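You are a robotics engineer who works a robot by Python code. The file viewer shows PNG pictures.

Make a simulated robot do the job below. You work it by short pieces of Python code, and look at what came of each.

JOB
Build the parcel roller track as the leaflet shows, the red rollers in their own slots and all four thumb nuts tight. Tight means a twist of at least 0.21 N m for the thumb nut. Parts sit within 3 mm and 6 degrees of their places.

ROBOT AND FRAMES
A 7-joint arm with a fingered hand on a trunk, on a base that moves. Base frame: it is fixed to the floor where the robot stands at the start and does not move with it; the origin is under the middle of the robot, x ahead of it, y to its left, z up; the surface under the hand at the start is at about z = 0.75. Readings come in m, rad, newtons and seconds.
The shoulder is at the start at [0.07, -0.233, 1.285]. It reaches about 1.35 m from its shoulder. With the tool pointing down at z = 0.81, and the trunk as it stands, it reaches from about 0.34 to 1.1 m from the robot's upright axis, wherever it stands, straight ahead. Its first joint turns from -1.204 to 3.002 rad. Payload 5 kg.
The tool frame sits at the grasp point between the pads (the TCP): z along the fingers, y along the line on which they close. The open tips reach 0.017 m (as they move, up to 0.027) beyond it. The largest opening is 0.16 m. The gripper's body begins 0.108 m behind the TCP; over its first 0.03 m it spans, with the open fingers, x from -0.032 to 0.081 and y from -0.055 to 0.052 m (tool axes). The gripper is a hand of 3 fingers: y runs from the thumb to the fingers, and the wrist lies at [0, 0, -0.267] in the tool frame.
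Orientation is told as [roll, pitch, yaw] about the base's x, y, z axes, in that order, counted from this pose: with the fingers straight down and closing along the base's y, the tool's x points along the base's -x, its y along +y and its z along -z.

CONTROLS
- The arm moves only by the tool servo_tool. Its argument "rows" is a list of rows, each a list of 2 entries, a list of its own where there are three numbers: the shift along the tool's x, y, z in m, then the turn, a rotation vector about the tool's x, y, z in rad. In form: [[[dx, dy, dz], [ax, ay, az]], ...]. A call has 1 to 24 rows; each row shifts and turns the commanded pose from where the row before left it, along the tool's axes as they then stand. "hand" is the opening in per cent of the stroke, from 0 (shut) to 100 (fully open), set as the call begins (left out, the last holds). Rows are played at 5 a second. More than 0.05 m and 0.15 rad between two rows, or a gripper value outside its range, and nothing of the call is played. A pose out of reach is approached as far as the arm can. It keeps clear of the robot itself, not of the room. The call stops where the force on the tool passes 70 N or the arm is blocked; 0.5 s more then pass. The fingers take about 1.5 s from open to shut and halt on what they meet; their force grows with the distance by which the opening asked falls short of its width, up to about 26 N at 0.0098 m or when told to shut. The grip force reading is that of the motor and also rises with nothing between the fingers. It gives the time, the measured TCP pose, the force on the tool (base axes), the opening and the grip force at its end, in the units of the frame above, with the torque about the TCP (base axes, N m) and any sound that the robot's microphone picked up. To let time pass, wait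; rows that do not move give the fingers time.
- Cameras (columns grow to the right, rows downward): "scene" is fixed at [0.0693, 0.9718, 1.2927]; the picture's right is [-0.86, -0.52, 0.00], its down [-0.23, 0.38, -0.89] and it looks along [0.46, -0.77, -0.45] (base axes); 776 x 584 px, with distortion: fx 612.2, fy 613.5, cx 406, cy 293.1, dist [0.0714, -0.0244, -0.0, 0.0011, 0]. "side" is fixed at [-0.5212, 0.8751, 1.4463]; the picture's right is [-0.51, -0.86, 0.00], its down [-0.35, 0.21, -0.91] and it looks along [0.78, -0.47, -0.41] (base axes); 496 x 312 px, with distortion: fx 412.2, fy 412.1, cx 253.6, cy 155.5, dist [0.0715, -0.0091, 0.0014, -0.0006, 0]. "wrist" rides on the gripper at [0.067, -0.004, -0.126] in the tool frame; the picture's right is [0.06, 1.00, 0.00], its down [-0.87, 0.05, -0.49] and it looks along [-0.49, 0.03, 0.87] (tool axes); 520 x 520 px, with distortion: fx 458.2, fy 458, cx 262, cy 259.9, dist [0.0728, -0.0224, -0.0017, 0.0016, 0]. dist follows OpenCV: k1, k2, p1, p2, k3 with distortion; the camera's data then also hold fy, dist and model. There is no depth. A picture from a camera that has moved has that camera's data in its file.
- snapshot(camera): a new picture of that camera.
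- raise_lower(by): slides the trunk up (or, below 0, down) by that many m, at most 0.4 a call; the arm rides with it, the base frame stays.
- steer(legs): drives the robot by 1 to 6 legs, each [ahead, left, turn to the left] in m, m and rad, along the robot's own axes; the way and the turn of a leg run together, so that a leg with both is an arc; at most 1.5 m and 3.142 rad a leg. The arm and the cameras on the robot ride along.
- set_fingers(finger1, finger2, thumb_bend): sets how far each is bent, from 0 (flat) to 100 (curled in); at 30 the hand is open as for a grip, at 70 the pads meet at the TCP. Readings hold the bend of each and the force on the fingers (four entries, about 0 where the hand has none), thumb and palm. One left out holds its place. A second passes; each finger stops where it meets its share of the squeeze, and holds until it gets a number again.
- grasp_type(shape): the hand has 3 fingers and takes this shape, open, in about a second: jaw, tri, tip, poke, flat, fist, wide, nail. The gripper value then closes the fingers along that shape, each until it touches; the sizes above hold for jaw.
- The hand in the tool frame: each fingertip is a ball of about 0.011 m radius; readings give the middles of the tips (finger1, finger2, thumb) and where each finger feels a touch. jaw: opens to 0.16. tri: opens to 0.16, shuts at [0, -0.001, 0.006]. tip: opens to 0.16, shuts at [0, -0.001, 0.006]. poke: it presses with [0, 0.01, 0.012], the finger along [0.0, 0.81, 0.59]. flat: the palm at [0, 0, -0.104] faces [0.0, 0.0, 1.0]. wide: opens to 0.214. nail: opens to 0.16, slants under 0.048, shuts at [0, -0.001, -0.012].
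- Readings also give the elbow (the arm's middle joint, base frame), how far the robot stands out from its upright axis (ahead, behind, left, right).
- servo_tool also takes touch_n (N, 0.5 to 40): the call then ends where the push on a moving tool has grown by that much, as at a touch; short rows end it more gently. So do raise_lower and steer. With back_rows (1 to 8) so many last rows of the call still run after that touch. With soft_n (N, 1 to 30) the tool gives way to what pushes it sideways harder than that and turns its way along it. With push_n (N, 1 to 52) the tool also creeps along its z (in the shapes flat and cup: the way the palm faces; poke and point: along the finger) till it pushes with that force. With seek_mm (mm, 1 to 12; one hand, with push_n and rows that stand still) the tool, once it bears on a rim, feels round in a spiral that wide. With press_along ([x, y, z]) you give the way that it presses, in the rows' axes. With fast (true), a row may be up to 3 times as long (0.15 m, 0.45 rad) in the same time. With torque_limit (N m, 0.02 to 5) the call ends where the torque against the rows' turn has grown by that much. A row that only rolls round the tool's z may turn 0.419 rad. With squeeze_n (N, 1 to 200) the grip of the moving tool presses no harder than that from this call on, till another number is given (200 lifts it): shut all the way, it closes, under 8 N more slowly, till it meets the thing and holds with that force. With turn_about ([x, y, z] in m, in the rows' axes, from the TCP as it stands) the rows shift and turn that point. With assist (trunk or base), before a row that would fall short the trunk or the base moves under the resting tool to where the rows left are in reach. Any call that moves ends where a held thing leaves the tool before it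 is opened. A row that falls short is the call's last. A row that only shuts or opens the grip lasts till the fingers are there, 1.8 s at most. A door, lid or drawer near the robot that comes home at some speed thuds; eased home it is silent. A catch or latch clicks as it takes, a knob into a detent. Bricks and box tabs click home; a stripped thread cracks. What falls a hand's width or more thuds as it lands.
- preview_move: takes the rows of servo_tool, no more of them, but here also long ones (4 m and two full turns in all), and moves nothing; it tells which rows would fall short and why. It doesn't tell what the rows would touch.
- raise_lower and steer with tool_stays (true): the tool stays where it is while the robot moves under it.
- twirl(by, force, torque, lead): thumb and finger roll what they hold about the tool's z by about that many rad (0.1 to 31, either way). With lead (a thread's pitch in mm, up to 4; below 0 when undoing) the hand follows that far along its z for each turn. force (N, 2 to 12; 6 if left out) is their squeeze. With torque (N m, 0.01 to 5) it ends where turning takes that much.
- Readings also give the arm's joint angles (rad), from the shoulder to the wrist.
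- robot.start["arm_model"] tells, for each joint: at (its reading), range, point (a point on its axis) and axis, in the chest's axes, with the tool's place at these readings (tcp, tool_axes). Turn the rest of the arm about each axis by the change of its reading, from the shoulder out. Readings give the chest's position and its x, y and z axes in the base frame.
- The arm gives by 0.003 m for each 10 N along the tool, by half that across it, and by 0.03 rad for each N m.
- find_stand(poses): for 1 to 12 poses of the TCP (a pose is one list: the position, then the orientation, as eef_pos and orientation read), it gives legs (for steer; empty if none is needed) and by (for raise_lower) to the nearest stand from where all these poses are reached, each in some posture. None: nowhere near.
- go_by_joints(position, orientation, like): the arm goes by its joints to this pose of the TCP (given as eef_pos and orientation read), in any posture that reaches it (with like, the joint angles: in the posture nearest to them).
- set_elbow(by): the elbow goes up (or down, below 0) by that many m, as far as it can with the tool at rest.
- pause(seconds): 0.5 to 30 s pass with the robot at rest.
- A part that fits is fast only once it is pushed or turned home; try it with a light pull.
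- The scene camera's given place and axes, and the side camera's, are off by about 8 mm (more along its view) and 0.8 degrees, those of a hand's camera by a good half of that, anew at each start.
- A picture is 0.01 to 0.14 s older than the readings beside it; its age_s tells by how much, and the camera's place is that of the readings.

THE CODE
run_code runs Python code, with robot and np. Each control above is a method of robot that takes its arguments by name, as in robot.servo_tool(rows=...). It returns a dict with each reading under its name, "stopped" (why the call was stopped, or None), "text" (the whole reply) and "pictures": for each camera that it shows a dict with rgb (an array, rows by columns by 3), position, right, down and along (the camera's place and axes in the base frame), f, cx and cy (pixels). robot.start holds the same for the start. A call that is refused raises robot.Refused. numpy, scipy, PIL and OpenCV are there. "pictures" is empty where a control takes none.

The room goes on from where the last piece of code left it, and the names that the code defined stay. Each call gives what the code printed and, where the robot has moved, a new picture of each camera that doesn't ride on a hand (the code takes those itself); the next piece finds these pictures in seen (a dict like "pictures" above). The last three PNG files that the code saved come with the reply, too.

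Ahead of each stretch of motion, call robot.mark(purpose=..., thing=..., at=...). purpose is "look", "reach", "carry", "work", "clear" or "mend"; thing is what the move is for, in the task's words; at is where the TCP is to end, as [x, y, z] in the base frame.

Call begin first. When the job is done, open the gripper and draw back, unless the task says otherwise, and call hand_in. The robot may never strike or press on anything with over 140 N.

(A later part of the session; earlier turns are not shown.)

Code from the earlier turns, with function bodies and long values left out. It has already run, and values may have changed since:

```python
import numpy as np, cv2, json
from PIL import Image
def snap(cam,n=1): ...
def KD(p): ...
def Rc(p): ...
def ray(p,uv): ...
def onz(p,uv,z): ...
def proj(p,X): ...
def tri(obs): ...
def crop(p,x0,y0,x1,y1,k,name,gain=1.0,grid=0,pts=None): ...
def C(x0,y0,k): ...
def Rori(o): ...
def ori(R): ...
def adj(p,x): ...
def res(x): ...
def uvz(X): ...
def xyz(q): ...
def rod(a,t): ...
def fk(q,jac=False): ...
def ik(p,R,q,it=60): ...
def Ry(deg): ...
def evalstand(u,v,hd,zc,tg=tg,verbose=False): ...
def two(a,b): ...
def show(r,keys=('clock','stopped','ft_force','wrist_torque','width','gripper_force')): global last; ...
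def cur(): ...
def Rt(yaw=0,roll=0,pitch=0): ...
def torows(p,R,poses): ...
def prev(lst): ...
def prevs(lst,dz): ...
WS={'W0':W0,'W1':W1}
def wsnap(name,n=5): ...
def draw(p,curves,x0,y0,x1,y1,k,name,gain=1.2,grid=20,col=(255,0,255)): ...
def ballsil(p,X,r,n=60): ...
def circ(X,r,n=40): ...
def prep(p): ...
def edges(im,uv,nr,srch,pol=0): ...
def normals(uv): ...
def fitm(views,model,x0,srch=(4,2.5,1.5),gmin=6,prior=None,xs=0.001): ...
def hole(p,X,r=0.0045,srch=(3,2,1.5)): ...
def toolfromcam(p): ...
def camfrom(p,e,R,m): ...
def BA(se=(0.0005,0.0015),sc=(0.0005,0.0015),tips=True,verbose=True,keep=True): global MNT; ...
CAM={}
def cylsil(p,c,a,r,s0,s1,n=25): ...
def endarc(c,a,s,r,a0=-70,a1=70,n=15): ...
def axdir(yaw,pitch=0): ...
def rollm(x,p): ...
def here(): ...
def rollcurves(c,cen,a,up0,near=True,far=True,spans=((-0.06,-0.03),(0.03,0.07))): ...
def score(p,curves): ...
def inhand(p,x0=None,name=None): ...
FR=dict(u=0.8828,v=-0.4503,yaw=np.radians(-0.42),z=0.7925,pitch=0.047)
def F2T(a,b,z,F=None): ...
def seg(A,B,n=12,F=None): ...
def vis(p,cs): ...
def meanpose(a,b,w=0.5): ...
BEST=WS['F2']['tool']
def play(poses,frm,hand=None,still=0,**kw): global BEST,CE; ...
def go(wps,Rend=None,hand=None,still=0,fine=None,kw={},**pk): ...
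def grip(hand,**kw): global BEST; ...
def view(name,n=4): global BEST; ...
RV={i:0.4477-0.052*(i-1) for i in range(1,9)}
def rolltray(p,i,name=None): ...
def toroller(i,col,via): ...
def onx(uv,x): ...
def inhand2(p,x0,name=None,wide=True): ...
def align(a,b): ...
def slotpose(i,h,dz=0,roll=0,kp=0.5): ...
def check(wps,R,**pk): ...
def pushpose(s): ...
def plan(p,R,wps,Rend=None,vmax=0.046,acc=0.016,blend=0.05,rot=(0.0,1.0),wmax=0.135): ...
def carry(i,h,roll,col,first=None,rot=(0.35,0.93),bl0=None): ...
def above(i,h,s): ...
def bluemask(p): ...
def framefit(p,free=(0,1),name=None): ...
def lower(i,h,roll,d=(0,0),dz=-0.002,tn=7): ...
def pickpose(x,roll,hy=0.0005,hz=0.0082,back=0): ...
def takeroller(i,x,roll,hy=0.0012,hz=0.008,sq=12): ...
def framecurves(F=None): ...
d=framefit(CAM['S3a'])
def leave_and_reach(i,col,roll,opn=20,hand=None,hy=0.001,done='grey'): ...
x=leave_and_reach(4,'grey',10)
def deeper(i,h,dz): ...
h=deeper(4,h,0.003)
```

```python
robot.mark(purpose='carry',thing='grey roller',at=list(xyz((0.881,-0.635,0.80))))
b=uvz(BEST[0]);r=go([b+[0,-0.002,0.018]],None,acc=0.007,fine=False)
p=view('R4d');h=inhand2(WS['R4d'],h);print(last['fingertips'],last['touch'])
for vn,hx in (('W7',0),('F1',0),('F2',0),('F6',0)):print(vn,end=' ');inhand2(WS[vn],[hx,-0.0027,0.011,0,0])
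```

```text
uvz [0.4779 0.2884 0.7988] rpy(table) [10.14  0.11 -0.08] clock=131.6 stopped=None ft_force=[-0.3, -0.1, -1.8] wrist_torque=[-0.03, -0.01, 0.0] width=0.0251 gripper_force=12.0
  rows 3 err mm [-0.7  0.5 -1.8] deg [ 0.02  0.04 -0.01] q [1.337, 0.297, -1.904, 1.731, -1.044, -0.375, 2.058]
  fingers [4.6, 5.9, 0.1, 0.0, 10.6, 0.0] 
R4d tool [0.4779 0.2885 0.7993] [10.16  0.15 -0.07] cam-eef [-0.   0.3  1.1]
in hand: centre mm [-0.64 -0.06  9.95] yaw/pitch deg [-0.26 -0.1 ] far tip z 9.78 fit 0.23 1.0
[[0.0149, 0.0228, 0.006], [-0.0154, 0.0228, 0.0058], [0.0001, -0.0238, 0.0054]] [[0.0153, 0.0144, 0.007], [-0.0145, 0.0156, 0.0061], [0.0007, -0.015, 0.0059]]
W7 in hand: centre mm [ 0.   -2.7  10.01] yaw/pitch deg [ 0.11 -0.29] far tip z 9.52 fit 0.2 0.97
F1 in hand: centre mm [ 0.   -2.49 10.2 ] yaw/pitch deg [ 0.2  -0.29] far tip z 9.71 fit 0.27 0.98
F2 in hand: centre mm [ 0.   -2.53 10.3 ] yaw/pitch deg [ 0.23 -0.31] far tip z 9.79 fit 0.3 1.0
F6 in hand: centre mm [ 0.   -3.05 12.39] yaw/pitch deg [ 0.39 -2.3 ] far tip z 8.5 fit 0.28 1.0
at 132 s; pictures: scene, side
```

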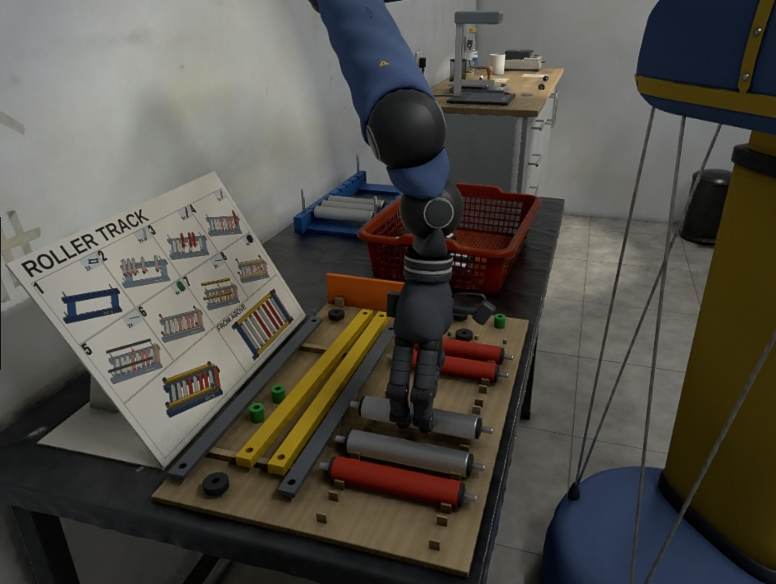

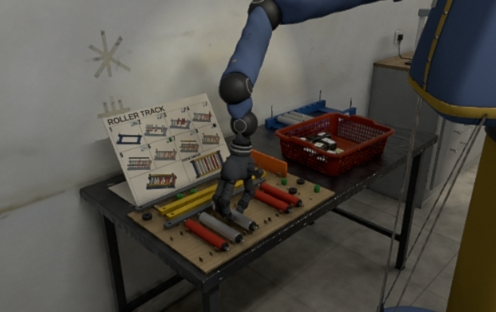

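```python
def place(i,h,roll,col,**kw):
    h=carry(i,h,roll,col,**kw)
    if last['stopped'] or f'S{i}a' not in CAM: return h
    d=framefit(CAM[f'S{i}a']);Image.open('a.png').save('c.png')
    if abs(d[1])>0.0015 or abs(d[0])>0.0025: print('check first');return h
    return lower(i,h,roll,d)
h=place(5,h,10,'grey')
```

```text
preview: every row is in reach
uvz [ 0.8797 -0.639   0.8194] rpy(table) [ 9.85 -0.06 -0.13] clock=138.6 stopped=None ft_force=[0.6, 0.5, -1.9] wrist_torque=[-0.03, 0.01, -0.01] width=0.0251 gripper_force=12.2
  rows 29 err mm [ 0.7 -2.   1.1] deg [-0.15 -0.06  0.08] q [1.204, 1.698, -1.899, 1.517, -0.791, 0.222, 0.543]
  fingers [4.4, 4.8, 0.0, 0.0, 9.5, 0.1] 
S5a tool [ 0.8796 -0.6387  0.8195] [ 9.85 -0.01 -0.04] cam-eef [-0.2  0.6  0.2]
in hand: centre mm [-0.64 -0.08 10.47] yaw/pitch deg [-0.25 -0.21] far tip z 10.11 fit 0.24 0.99
minus seat: centre [ 0.6 -1.6 20.7] far end [ 0.6 -1.4 21. ] near end [ 0.6 -1.9 20.4]
frame offset in this view mm [ 0.4  -0.21] fit 0.36 1.0 n 115
uvz [ 0.8796 -0.636   0.7982] rpy(table) [ 9.85 -0.06 -0.13] clock=140.0 stopped=None ft_force=[0.4, -3.2, 2.9] wrist_torque=[-0.03, -0.01, -0.02] width=0.0253 gripper_force=11.9
  rows 4 err mm [0.3 1.2 1.4] deg [-0.15 -0.12  0.08] q [1.182, 1.67, -1.922, 1.496, -0.742, 0.227, 0.557]
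  fingers [5.1, 4.6, 0.0, 0.0, 12.5, 0.0] 
[[0.0148, 0.0142, 0.008], [-0.0157, 0.014, 0.0072], [-0.0003, -0.0148, 0.0075]]
S5b tool [ 0.8791 -0.6358  0.7992] [ 9.85 -0.01 -0.08] cam-eef [-0.8  0.4  1.9]
in hand: centre mm [-0.64 -0.61 10.13] yaw/pitch deg [-0.42  0.34] far tip z 10.7 fit 0.27 1.0
minus seat: centre [0.1 0.6 0.6] far end [ 0.1  0.7 -0.1] near end [0.1 0.5 1.2]
at 140 s; pictures: scene, side, c.png, a.png
```

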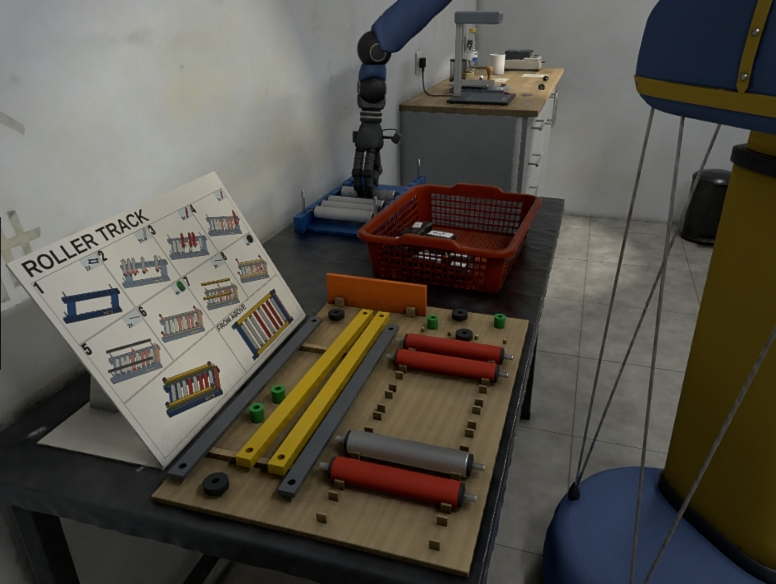

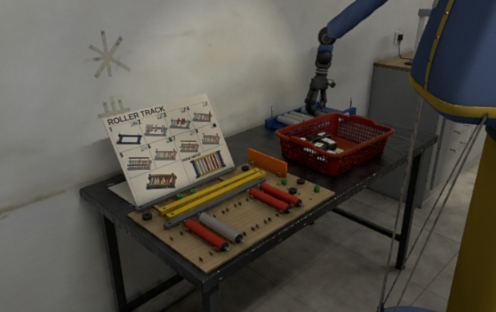

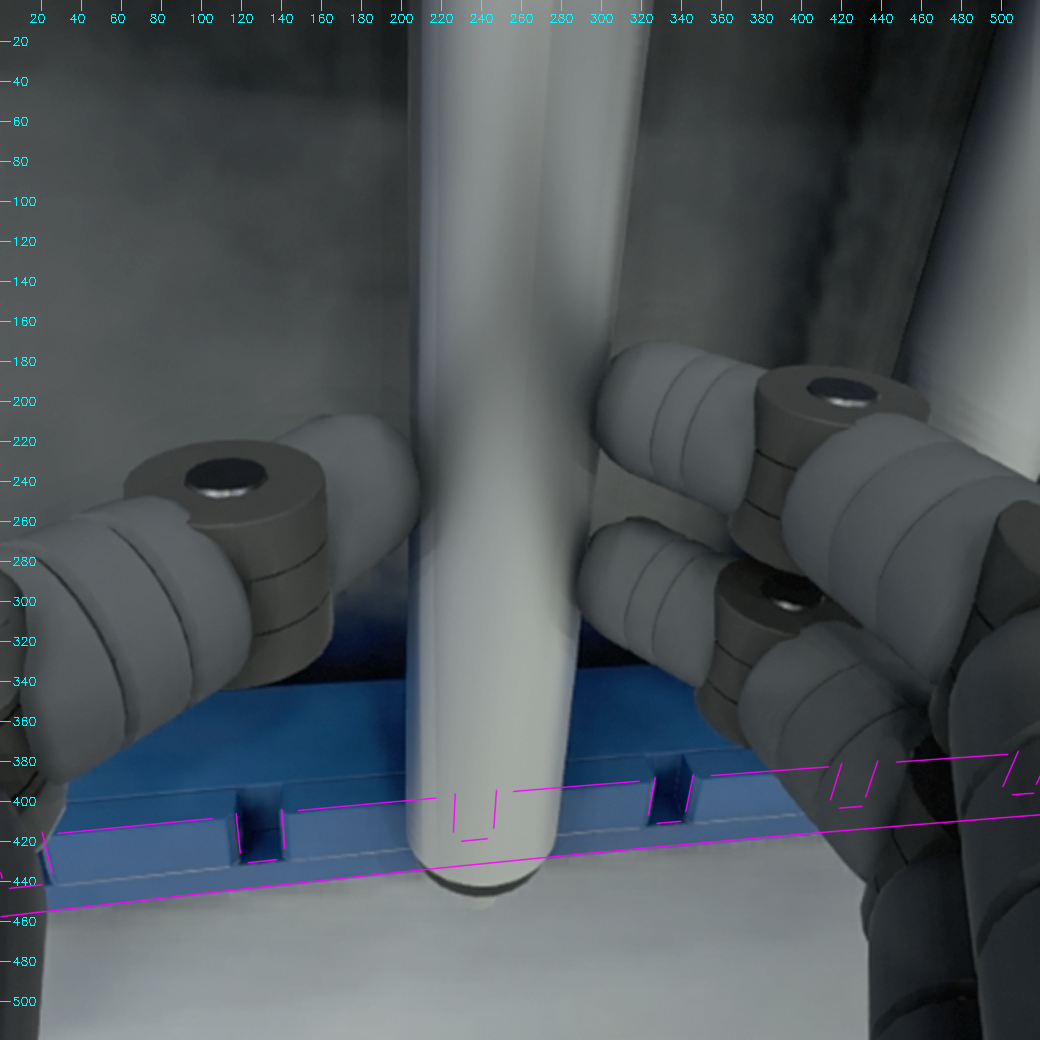

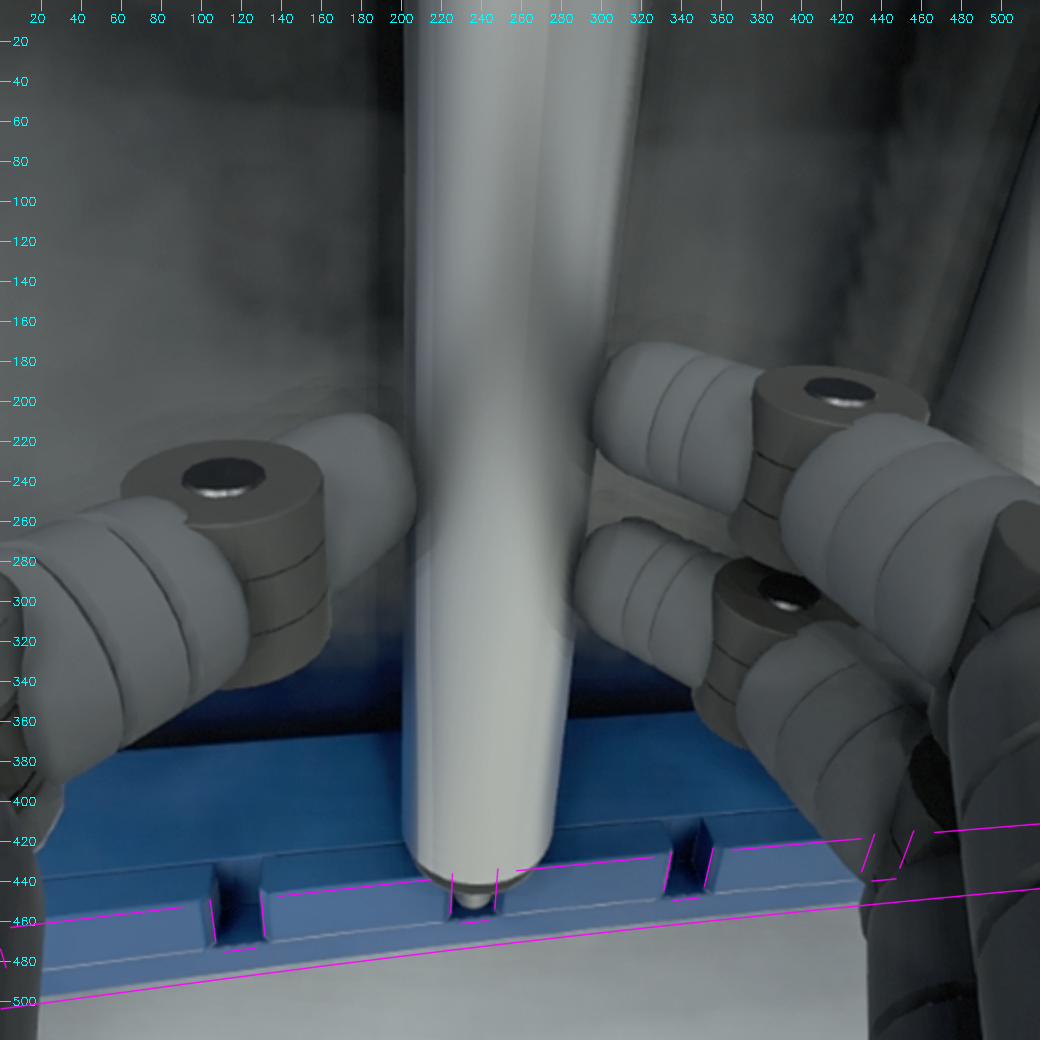

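```python
x=leave_and_reach(3,'grey',8.5,hy=0.0015)
if x is not None and not last['stopped'] and abs(x[1]-RV[3])<0.003: h=takeroller(3,x,8.5,hy=0.0016,hz=0.0065)
```

```text
uvz [ 0.8803 -0.6364  0.8006] rpy(table) [ 9.85 -0.17 -0.02] clock=141.8 stopped=None ft_force=[0.2, -0.3, 0.7] wrist_torque=[0.0, 0.0, 0.0] width=0.0311 gripper_force=0.0
  fingers [0.0, 0.1, 0.0, 0.0, 0.1, 0.0] 
  tips [[0.0145, 0.0261, 0.0058], [-0.0157, 0.0257, 0.0065], [-0.0002, -0.0281, 0.0052]]
preview: every row is in reach
uvz [0.4845 0.3394 0.8098] rpy(table) [ 8.48 -0.17 -0.31] clock=148.2 stopped=None ft_force=[0.0, 0.4, -0.2] wrist_torque=[-0.03, -0.02, 0.0] width=0.0315 gripper_force=0.1
  rows 28 err mm [5.5 2.5 0.7] deg [-0.02 -0.17 -0.31] q [1.325, 0.222, -1.834, 1.602, -1.122, -0.326, 2.028]
  fingers [0.0, 0.0, 0.1, 0.1, 0.0, 0.1] 
R3a tool [0.484  0.3396 0.8098] [ 8.48 -0.14 -0.28] cam-eef [-1.   0.4  0. ]
roller 3 u,v [0.4777 0.3429] yaw -0.13 fit 0.21 0.95
uvz [0.4794 0.3407 0.7827] rpy(table) [ 8.54 -0.29 -0.19] clock=149.5 stopped=None ft_force=[0.8, -0.2, 2.7] wrist_torque=[-0.09, -0.05, -0.01] width=0.0317 gripper_force=0.1
  rows 4 err mm [1.1 0.3 3. ] deg [ 0.04 -0.29 -0.06] q [1.299, 0.208, -1.859, 1.569, -1.087, -0.34, 2.005]
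  fingers [0.0, 0.0, 0.1, 0.0, 3.2, 0.0] 
uvz [0.479  0.3406 0.7803] rpy(table) [ 8.54 -0.29 -0.31] clock=150.6 stopped=None ft_force=[-0.1, 0.0, 1.9] wrist_torque=[-0.03, 0.02, -0.03] width=0.0273 gripper_force=12.1
  fingers [5.8, 5.0, 0.0, 0.1, 11.0, 0.0] 
  tips [[0.0155, 0.0227, 0.0056], [-0.0154, 0.0226, 0.0062], [-0.0005, -0.0238, 0.0043]]
R3b tool [0.479  0.3402 0.7805] [ 8.54 -0.23 -0.27] cam-eef [-0.1 -0.7  0.4]
expected [0.7 1.6 7.3] [[0.0149, 0.0151, 0.0069], [-0.0152, 0.0153, 0.0065], [-0.0009, -0.0143, 0.0061]]
in hand: centre mm [0.7  0.12 7.38] yaw/pitch deg [ 0.21 -0.35] far tip z 6.79 fit 0.09 1.0
at 151 s; pictures: scene, side, b.png, a.png
```

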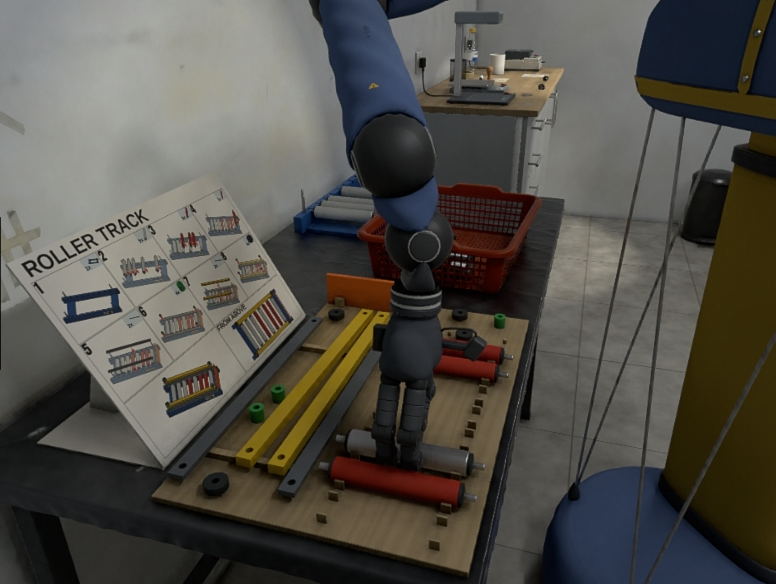

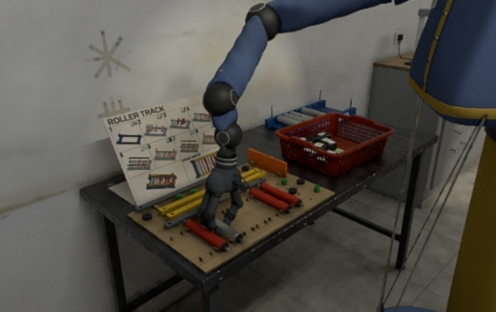

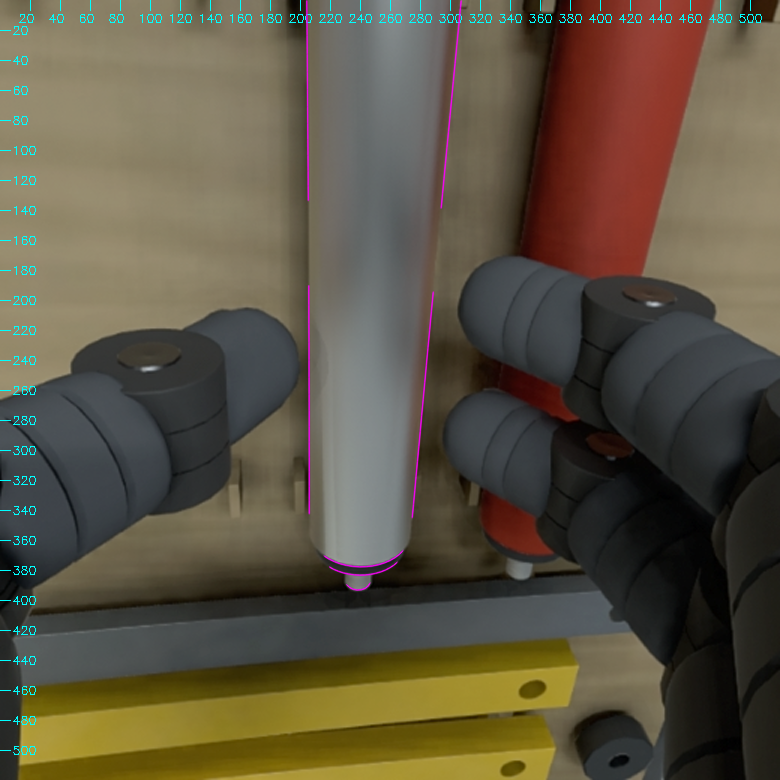

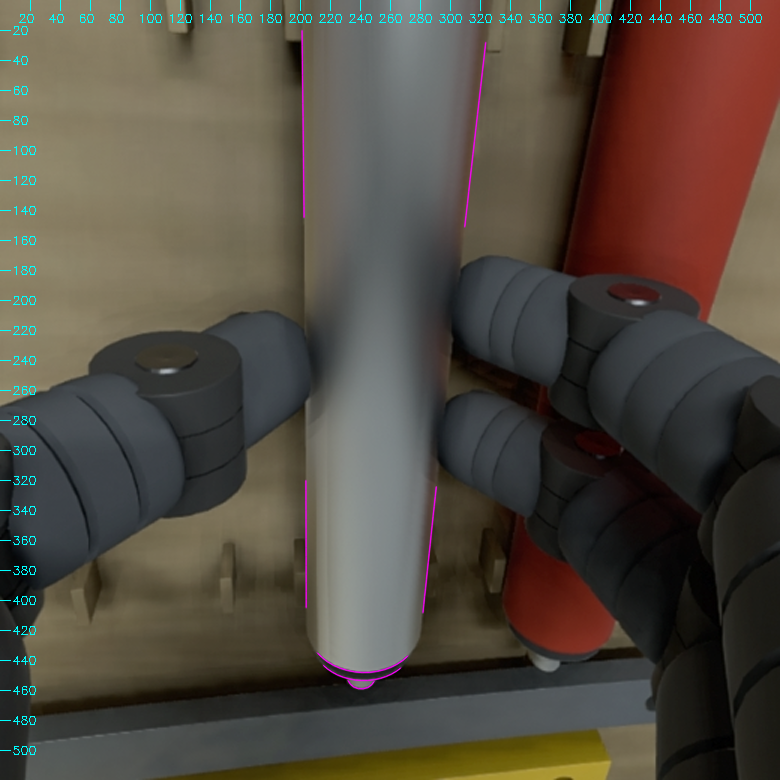

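```python
h=place(8,h,5,'grey')
```

```text
preview: every row is in reach
uvz [ 0.8797 -0.7734  0.8097] rpy(table) [ 5.04  0.34 -0.65] clock=158.5 stopped=None ft_force=[-0.3, 0.5, -1.9] wrist_torque=[0.01, 0.0, -0.05] width=0.0268 gripper_force=11.5
  rows 33 err mm [ 0.5  0.7 -6.1] deg [0.04 0.15 0.02] q [1.321, 1.723, -2.065, 1.328, -0.82, 0.276, 0.38]
  fingers [4.3, 4.6, 0.0, 0.0, 8.7, 0.0] 
S8a tool [ 0.8796 -0.7735  0.8101] [ 5.03  0.35 -0.7 ] cam-eef [-0.3 -0.2  0.8]
in hand: centre mm [ 0.7  -0.26  7.94] yaw/pitch deg [0.16 0.33] far tip z 8.5 fit 0.27 0.97
minus seat: centre [ 0.3  0.3 13.7] far end [ 0.3  0.2 12.6] near end [ 0.3  0.3 14.8]
frame offset in this view mm [-0.67 -0.31] fit 0.3 0.97 n 76
uvz [ 0.8802 -0.7752  0.8023] rpy(table) [ 5.33 -0.06 -0.59] clock=159.8 stopped=stopped in row 3: the force on the tool changed by as much as was asked; the commanded pose now lies on the row's line, as far along as the tool got ft_force=[-2.2, -0.8, -1.7] wrist_torque=[0.02, 0.01, -0.03] width=0.0269 gripper_force=11.9
  rows 3 err mm [ 1.4 -1.2  7.9] deg [0.33 0.09 0.07] q [1.309, 1.716, -2.08, 1.323, -0.787, 0.284, 0.387]
  fingers [4.5, 5.0, 0.0, 0.0, 9.1, 0.0] 
[[0.0152, 0.014, 0.0078], [-0.0151, 0.0132, 0.0066], [0.0003, -0.0149, 0.0064]]
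S8b tool [ 0.8795 -0.7743  0.8019] [ 5.22 -0.04 -0.58] cam-eef [-1.2  1.8 -0.8]
in hand: centre mm [ 0.7  -0.46  8.18] yaw/pitch deg [ 0.08 -1.38] far tip z 5.84 fit 0.22 1.0
minus seat: centre [ 0.3 -0.8  5.2] far end [ 0.3 -1.   7.6] near end [ 0.3 -0.5  2.8]
at 160 s; pictures: scene, side, c.png, a.png
```

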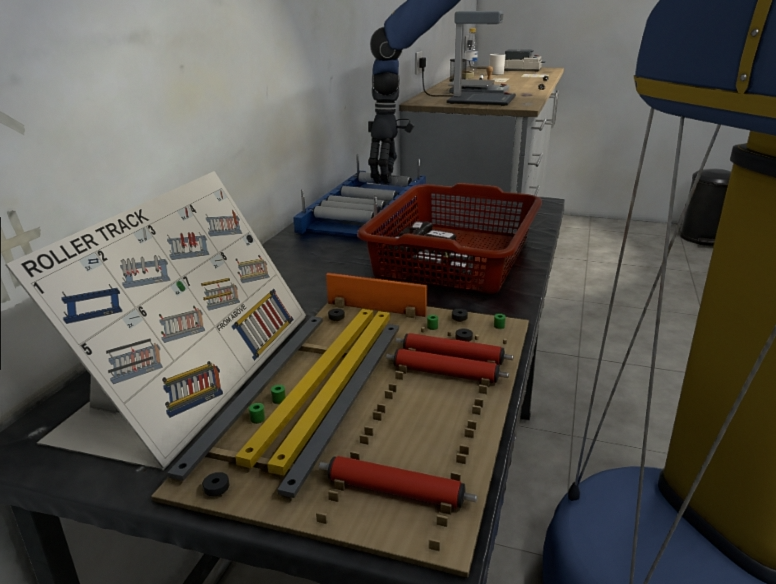

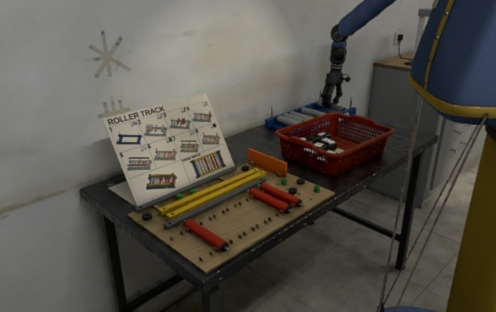

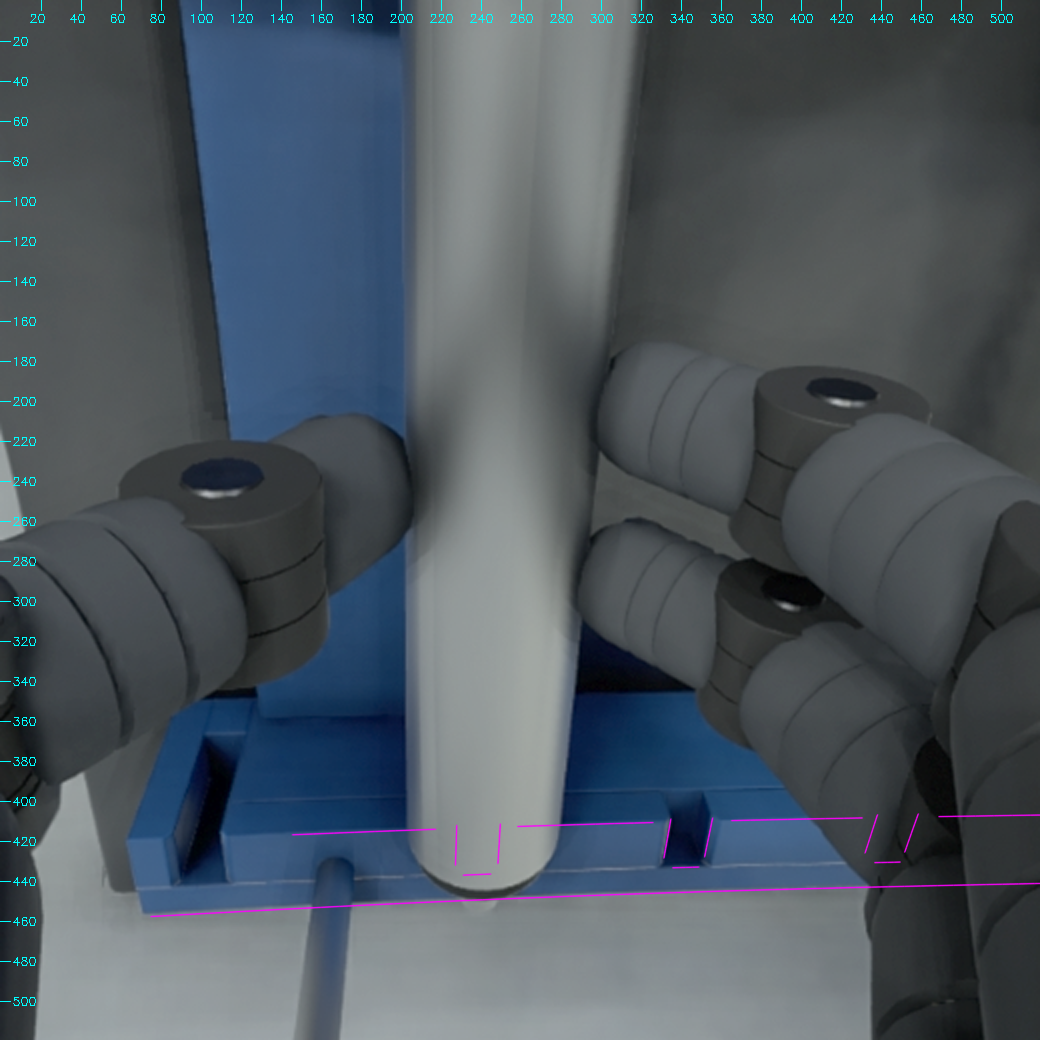

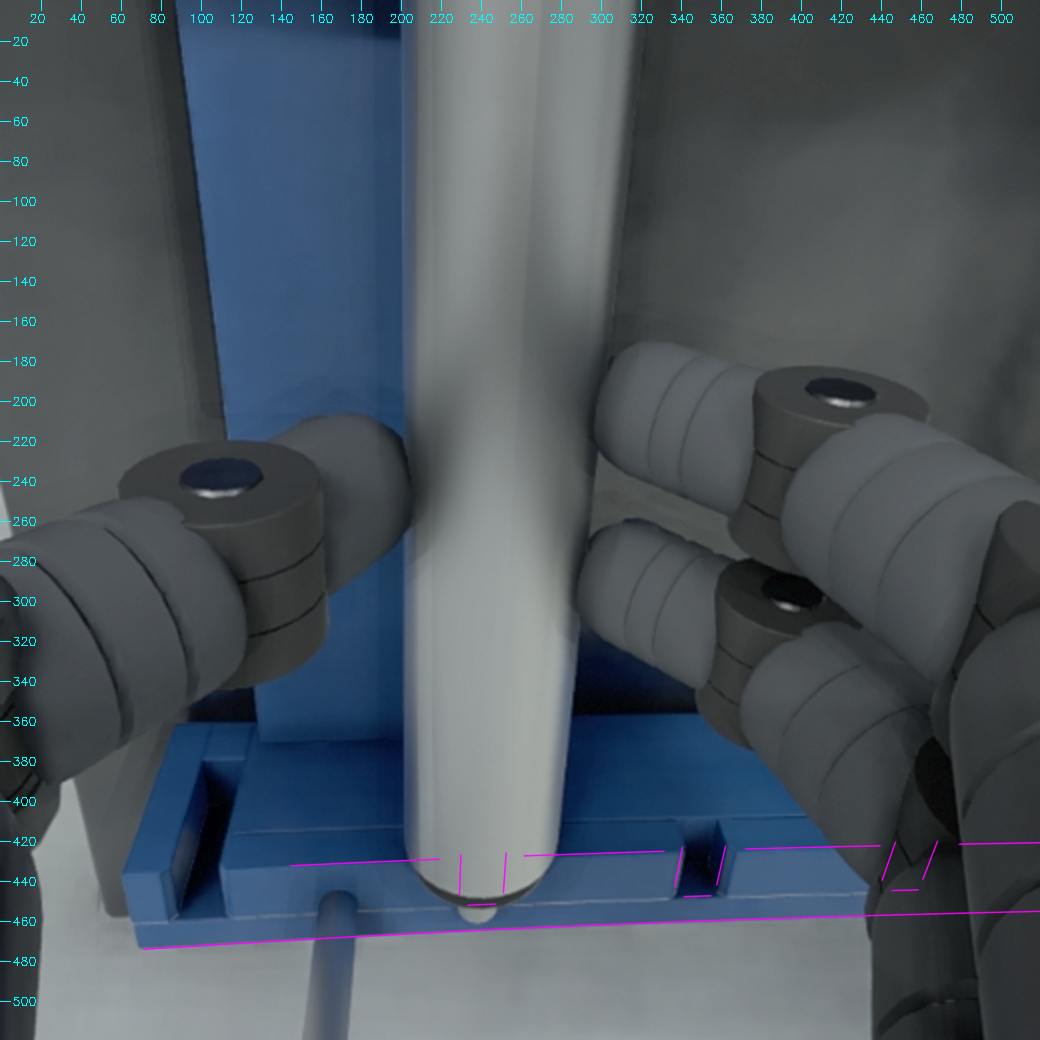

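```python
b=uvz(BEST[0]);print('tip if resting on the top',uvz(onz(CAM['S8b'],(238,461),0.7945+0.0078)))
r=go([b+[-0.0022,0.0005,0.0003]],None,acc=0.003)
b=uvz(BEST[0]);t,R=slotpose(8,h,-0.002,5,kp=0)
r=go([np.r_[b[0],t[1],t[2]]],R,acc=0.004,kw=dict(touch_n=7));h=above(8,h,'c')
```

```text
tip if resting on the top [ 0.9727 -0.7756  0.8023]
uvz [ 0.8771 -0.7729  0.8032] rpy(table) [ 5.33 -0.11 -0.59] clock=160.8 stopped=None ft_force=[0.3, -1.4, -1.8] wrist_torque=[-0.02, 0.02, 0.07] width=0.0268 gripper_force=11.9
  rows 2 err mm [-0.2  0.9  1. ] deg [ 0.1  -0.08 -0.01] q [1.311, 1.721, -2.075, 1.335, -0.789, 0.278, 0.391]
  fingers [4.1, 4.9, 0.0, 0.0, 9.4, 0.0] 
uvz [ 0.8785 -0.7742  0.7983] rpy(table) [ 4.81  0.   -0.59] clock=162.1 stopped=stopped in row 3: the force on the tool changed by as much as was asked; the commanded pose now lies on the row's line, as far along as the tool got ft_force=[-0.3, 0.3, -1.6] wrist_torque=[0.03, 0.06, 0.01] width=0.0269 gripper_force=11.9
  rows 3 err mm [ 1.3 -0.6  3.6] deg [-0.19 -0.   -0.03] q [1.302, 1.712, -2.08, 1.328, -0.778, 0.276, 0.396]
  fingers [5.3, 4.9, 0.0, 0.0, 9.7, 0.0] 
S8c tool [ 0.8782 -0.7738  0.798 ] [ 4.83 -0.03 -0.58] cam-eef [-0.6  0.8 -0.6]
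in hand: centre mm [ 0.7  -0.38  8.1 ] yaw/pitch deg [ 0.05 -0.03] far tip z 8.06 fit 0.23 1.0
minus seat: centre [-1.  -0.2  1.4] far end [-1.  -0.3  1.5] near end [-1.  -0.1  1.3]
at 162 s; pictures: scene, side, a.png
```

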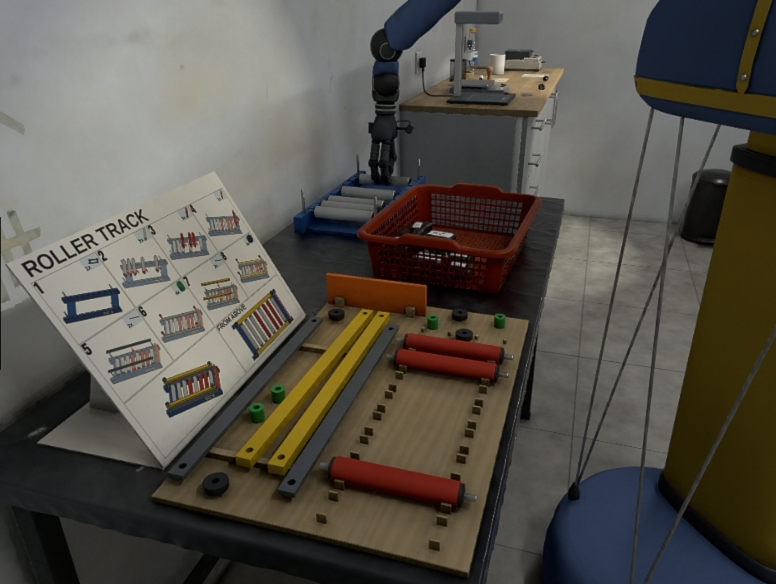

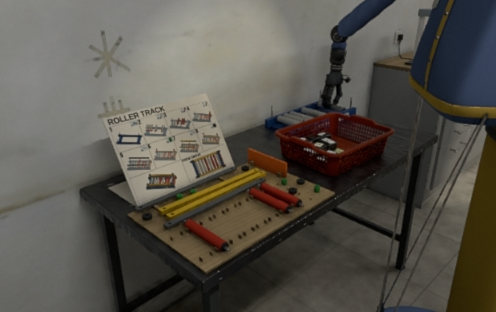

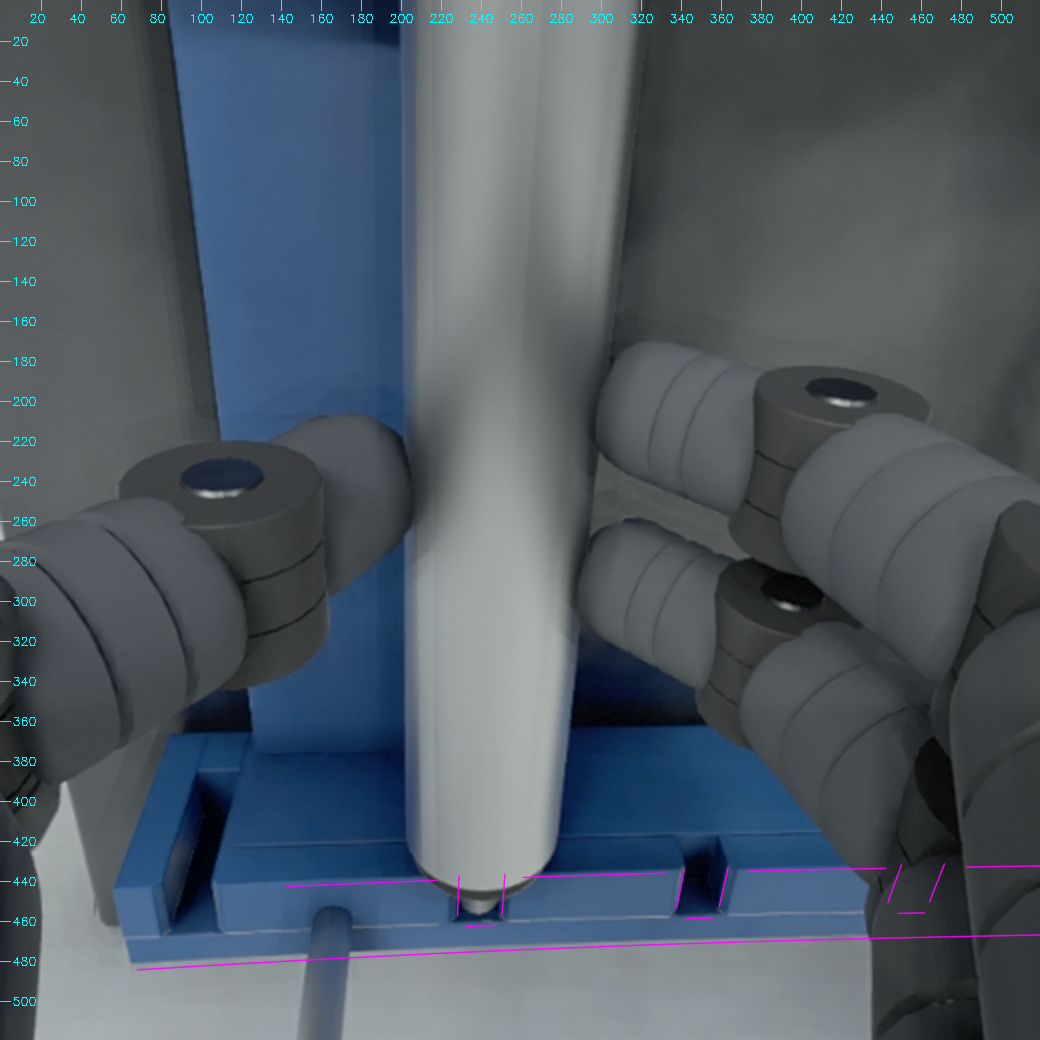

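```python
robot.mark(purpose='clear',thing='grey roller',at=list(xyz((0.805,-0.785,0.95))))
grip(27)
b=uvz(BEST[0]);r=go([b+[0,-0.005,0.08],(0.805,-0.785,0.95)],Rt(0),blend=0.04,hand=45)
p=view('F9',6);d=framefit(p,(0,1,2));draw(p,vis(p,framecurves()),0,0,520,520,2,'a.png',1.3)
```

```text
uvz [ 0.8788 -0.7734  0.7988] rpy(table) [ 4.81 -0.06 -0.59] clock=163.3 stopped=None ft_force=[-0.6, 0.0, -0.3] wrist_torque=[0.0, -0.01, -0.02] width=0.0435 gripper_force=0.0
  fingers [0.1, 0.0, 0.0, 0.1, 0.0, 0.0] 
  tips [[0.0153, 0.0312, 0.0062], [-0.015, 0.0313, 0.0057], [0.0001, -0.0332, 0.0054]]
uvz [ 0.805  -0.7849  0.9485] rpy(table) [ 0.11 -0.06  0.44] clock=165.8 stopped=None ft_force=[0.9, 0.1, 0.8] wrist_torque=[0.04, 0.0, 0.0] width=0.0723 gripper_force=0.0
  rows 7 err mm [ 0.   0.1 -1.5] deg [ 0.11 -0.06  0.44] q [1.316, 1.977, -1.752, 1.637, -1.145, 0.068, 0.349]
  fingers [0.1, 0.0, 0.0, 0.1, 0.1, 0.1] 
F9 tool [ 0.805  -0.7849  0.9489] [ 0.07 -0.04  0.38] cam-eef [ 0.  -0.1  0.7]
frame offset in this view mm [ 0.31  0.38 -0.02] fit 0.24 1.0 n 309
at 166 s; pictures: scene, side, a.png
```

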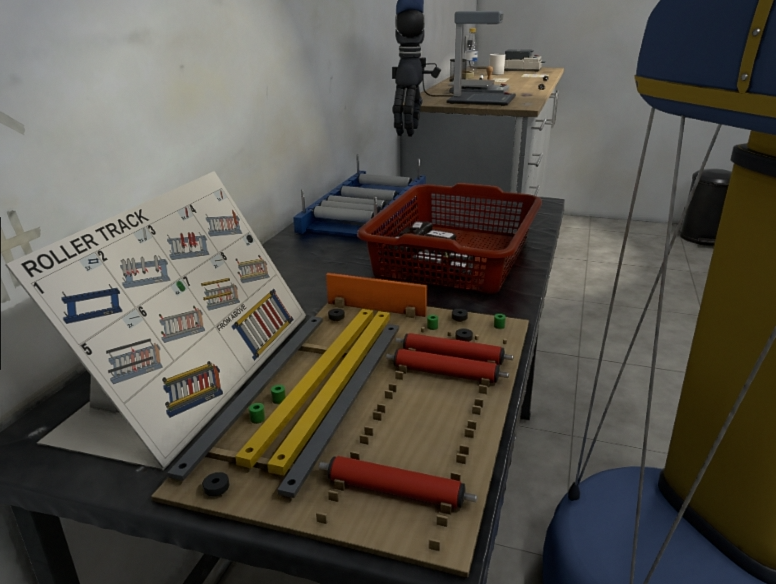

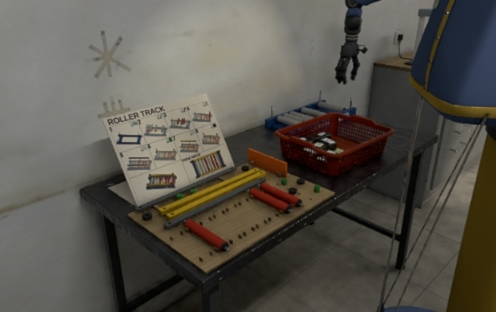

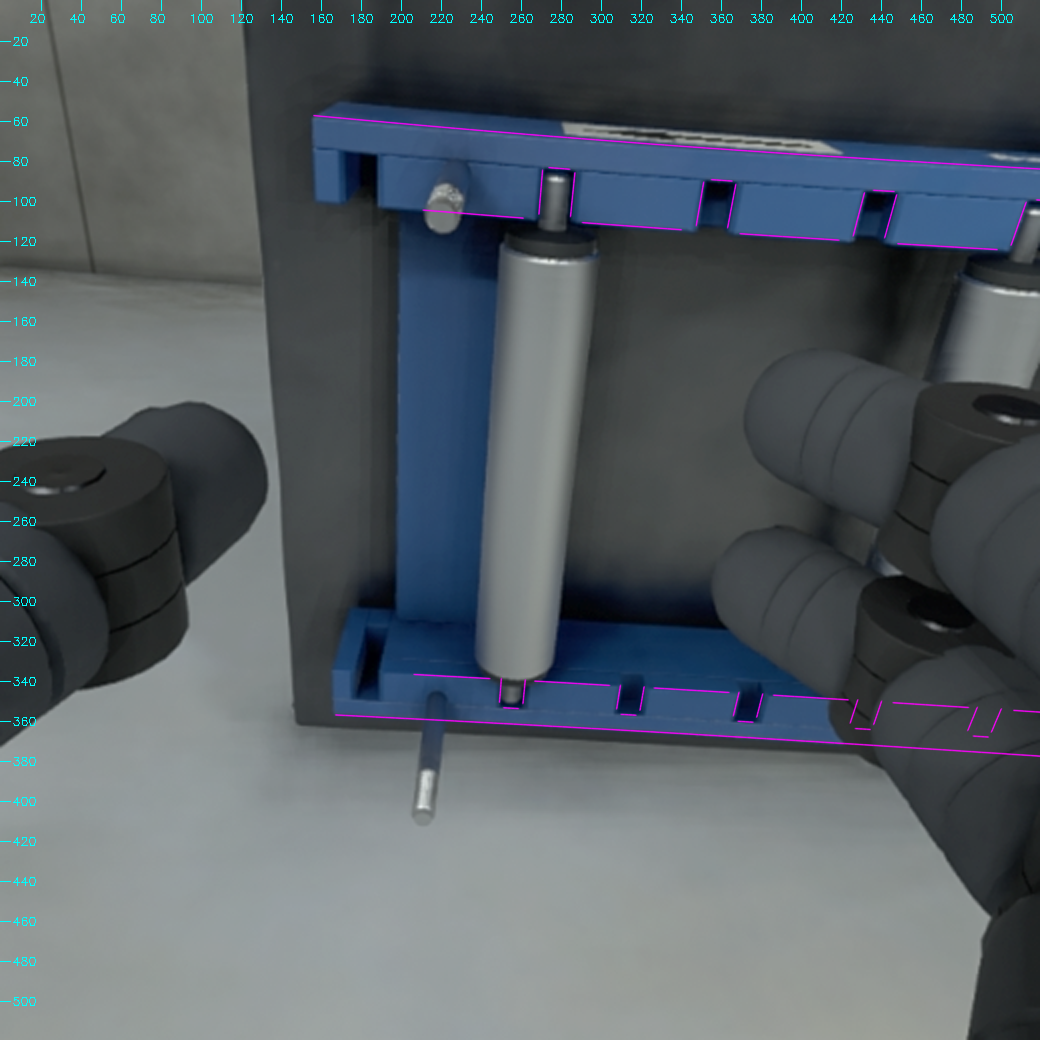

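```python
i=7;roll=-11
t,R=pickpose([0.479,RV[i],0],roll,-0.0008,back=0.028);z2=uvz(R[:,2])
robot.mark(purpose='reach',thing='red roller',at=list(xyz(t+z2*0.028)))
wps=[t-z2*0.125+[0,-0.02,0],t-z2*0.05,t];pk=dict(blend=[0.08,0.03],rot=(0.1,0.8),vmax=0.049,acc=0.018)
if check(wps,R,**pk):
    r=go(wps,R,hand=20,**pk);p=view('R7a');x=rolltray(p,i,'b.png');print(last['fingertips'])
    if not last['stopped'] and abs(x[1]-RV[i])<0.003: h=takeroller(7,x,roll,hy=-0.0008,hz=0.0078)
```

```text
preview: every row is in reach
uvz [0.4791 0.1454 0.8066] rpy(table) [-10.94  -0.11  -0.19] clock=172.3 stopped=None ft_force=[0.1, -0.1, 0.4] wrist_torque=[-0.03, -0.01, 0.0] width=0.0315 gripper_force=0.1
  rows 25 err mm [ 0.1  2.  -2.3] deg [ 0.06 -0.11 -0.19] q [1.515, 0.229, -2.157, 1.829, -1.15, -0.08, 2.272]
  fingers [0.0, 0.1, 0.0, 0.1, 0.0, 0.0] 
R7a tool [0.4787 0.1453 0.8069] [-10.96  -0.05  -0.17] cam-eef [-0.8 -0.3  0.6]
roller 7 u,v [0.4785 0.1354] yaw -0.19 fit 0.25 0.99
[[0.0146, 0.027, 0.0069], [-0.0153, 0.0273, 0.0069], [-0.0002, -0.0282, 0.0046]]
uvz [0.4804 0.1366 0.7827] rpy(table) [-10.89  -0.11  -0.19] clock=173.3 stopped=None ft_force=[-1.3, 2.0, 4.2] wrist_torque=[0.09, 0.03, 0.01] width=0.0316 gripper_force=0.1
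  rows 4 err mm [ 1.6 -1.1  1.7] deg [ 0.11 -0.11 -0.  ] q [1.484, 0.229, -2.18, 1.805, -1.126, -0.105, 2.25]
  fingers [2.1, 2.0, 0.0, 0.0, 0.1, 0.0] 
uvz [0.4809 0.1367 0.7813] rpy(table) [-10.89   0.    -0.19] clock=174.3 stopped=None ft_force=[-0.4, -0.1, 0.0] wrist_torque=[-0.03, 0.02, 0.01] width=0.0261 gripper_force=11.5
  fingers [5.5, 5.1, 0.0, 0.1, 9.8, 0.0] 
  tips [[0.0151, 0.0232, 0.0057], [-0.0153, 0.0224, 0.0066], [0.0, -0.0244, 0.0054]]
R7b tool [0.48   0.1369 0.7815] [-10.98   0.04  -0.15] cam-eef [-1.9  0.5  0.4]
expected [1.2 0.1 8.1] [[0.0153, 0.0149, 0.0067], [-0.0154, 0.015, 0.005], [0.0001, -0.0147, 0.005]]
in hand: centre mm [ 1.21 -0.17  8.15] yaw/pitch deg [ 0.04 -0.5 ] far tip z 7.3 fit 0.19 1.0
at 174 s; pictures: scene, side, b.png, a.png
```

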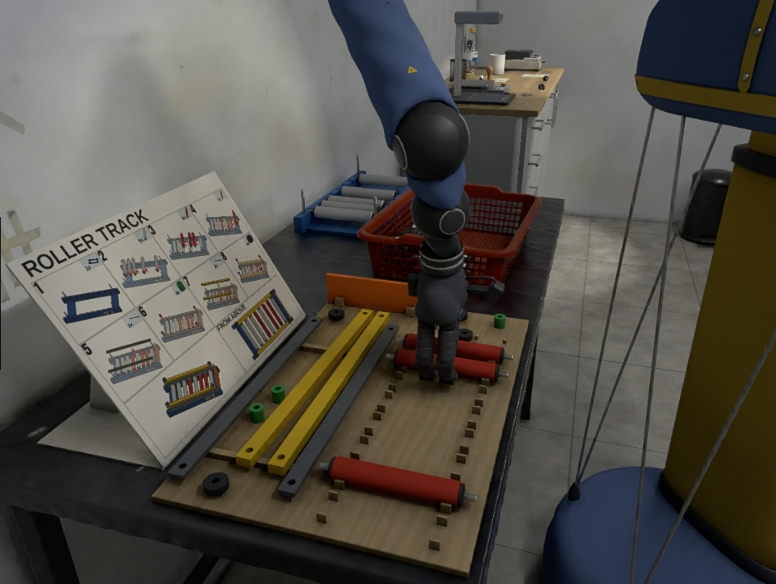

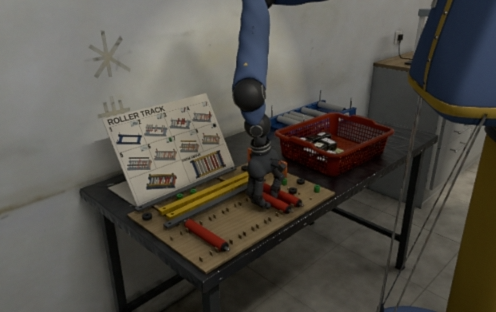

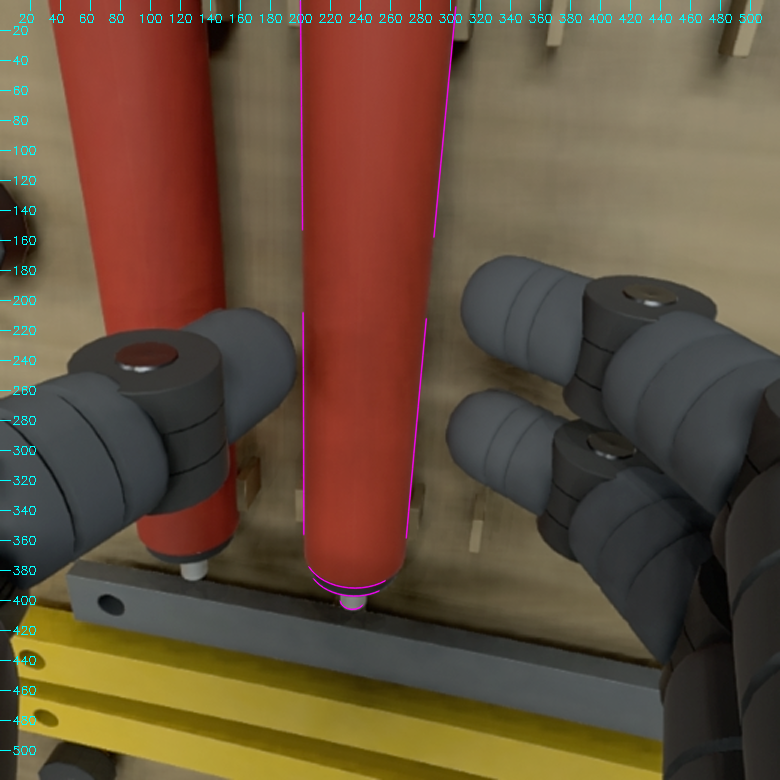

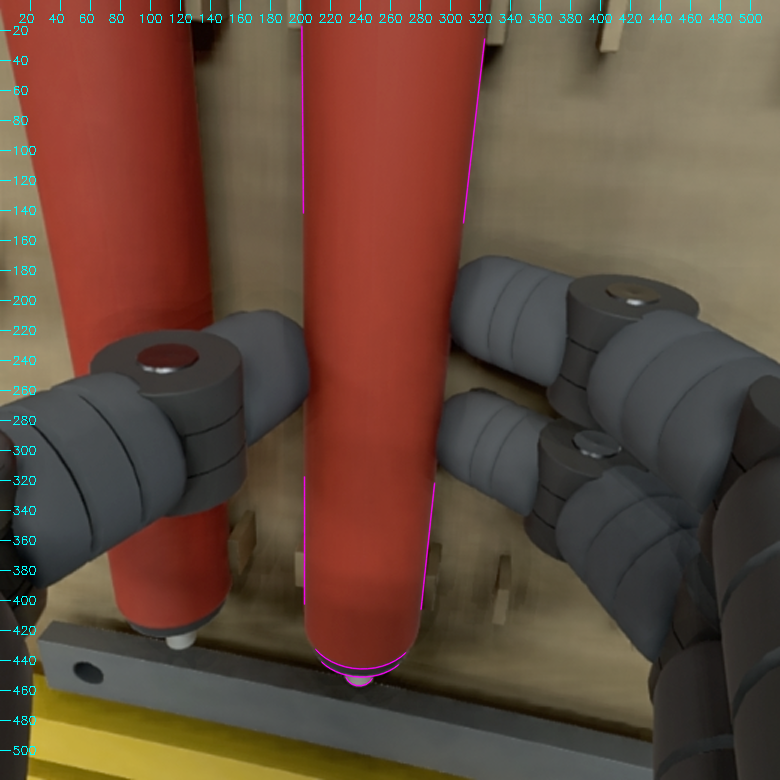

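```python
def lower(i,h,roll,d=(0,0),dz=-0.001,tn=7):
    t,R=slotpose(i,h,dz,roll);t=t+[0.6*d[0]-0.0007,d[1],0];b=uvz(BEST[0]);t[1]+=0.3*(b[1]-t[1])
    r=go([np.r_[t[:2],b[2]-0.004],t],R,acc=0.006,blend=0.002,rot=(0,0.3),fine=True,kw=dict(touch_n=tn))
    print(last.get('touch'));return above(i,h,'b')
h=place(6,h,25,'red',rot=(0.25,0.93))
```

```text
preview: every row is in reach
uvz [ 0.8809 -0.6823  0.816 ] rpy(table) [24.75  0.46 -0.08] clock=182.0 stopped=None ft_force=[-0.2, -0.8, -3.0] wrist_torque=[0.03, -0.01, 0.0] width=0.026 gripper_force=12.3
  rows 27 err mm [0.4 2.3 0. ] deg [-0.25  0.21  0.34] q [1.632, 1.747, -2.323, 1.316, -0.742, 0.553, 0.37]
  fingers [4.9, 4.7, 0.0, 0.1, 10.3, 0.0] 
S6a tool [ 0.8809 -0.6822  0.816 ] [24.73  0.47 -0.01] cam-eef [ 0.1  0.1 -0. ]
in hand: centre mm [ 1.21 -0.36  7.53] yaw/pitch deg [0.06 0.2 ] far tip z 7.87 fit 0.26 1.0
minus seat: centre [ 0.4  1.9 20.5] far end [ 0.4  2.9 19.4] near end [ 0.4  0.8 21.6]
frame offset in this view mm [-0.24  0.13] fit 0.23 1.0 n 93
uvz [ 0.8812 -0.6844  0.7963] rpy(table) [24.98 -0.34 -0.94] clock=183.5 stopped=None ft_force=[0.8, -1.1, -1.4] wrist_torque=[-0.02, 0.05, -0.03] width=0.0259 gripper_force=12.3
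  rows 4 err mm [ 1.6 -0.9  1.8] deg [-0.02 -0.28 -0.36] q [1.475, 1.712, -2.292, 1.316, -0.572, 0.588, 0.464]
  fingers [5.1, 4.9, 0.0, 0.1, 10.7, 0.0] 
[[0.0149, 0.0153, 0.0054], [-0.0149, 0.0152, 0.006], [0.0001, -0.0147, 0.0047]]
S6b tool [ 0.8808 -0.6844  0.7969] [24.97 -0.28 -0.92] cam-eef [-0.7  0.1  1.2]
in hand: centre mm [ 1.21 -0.37  7.42] yaw/pitch deg [0.06 0.45] far tip z 8.18 fit 0.29 1.0
minus seat: centre [ 0.4 -0.3  1.5] far end [ 0.4 -0.6  1.4] near end [0.4 0.  1.7]
at 184 s; pictures: scene, side, c.png, a.png
```

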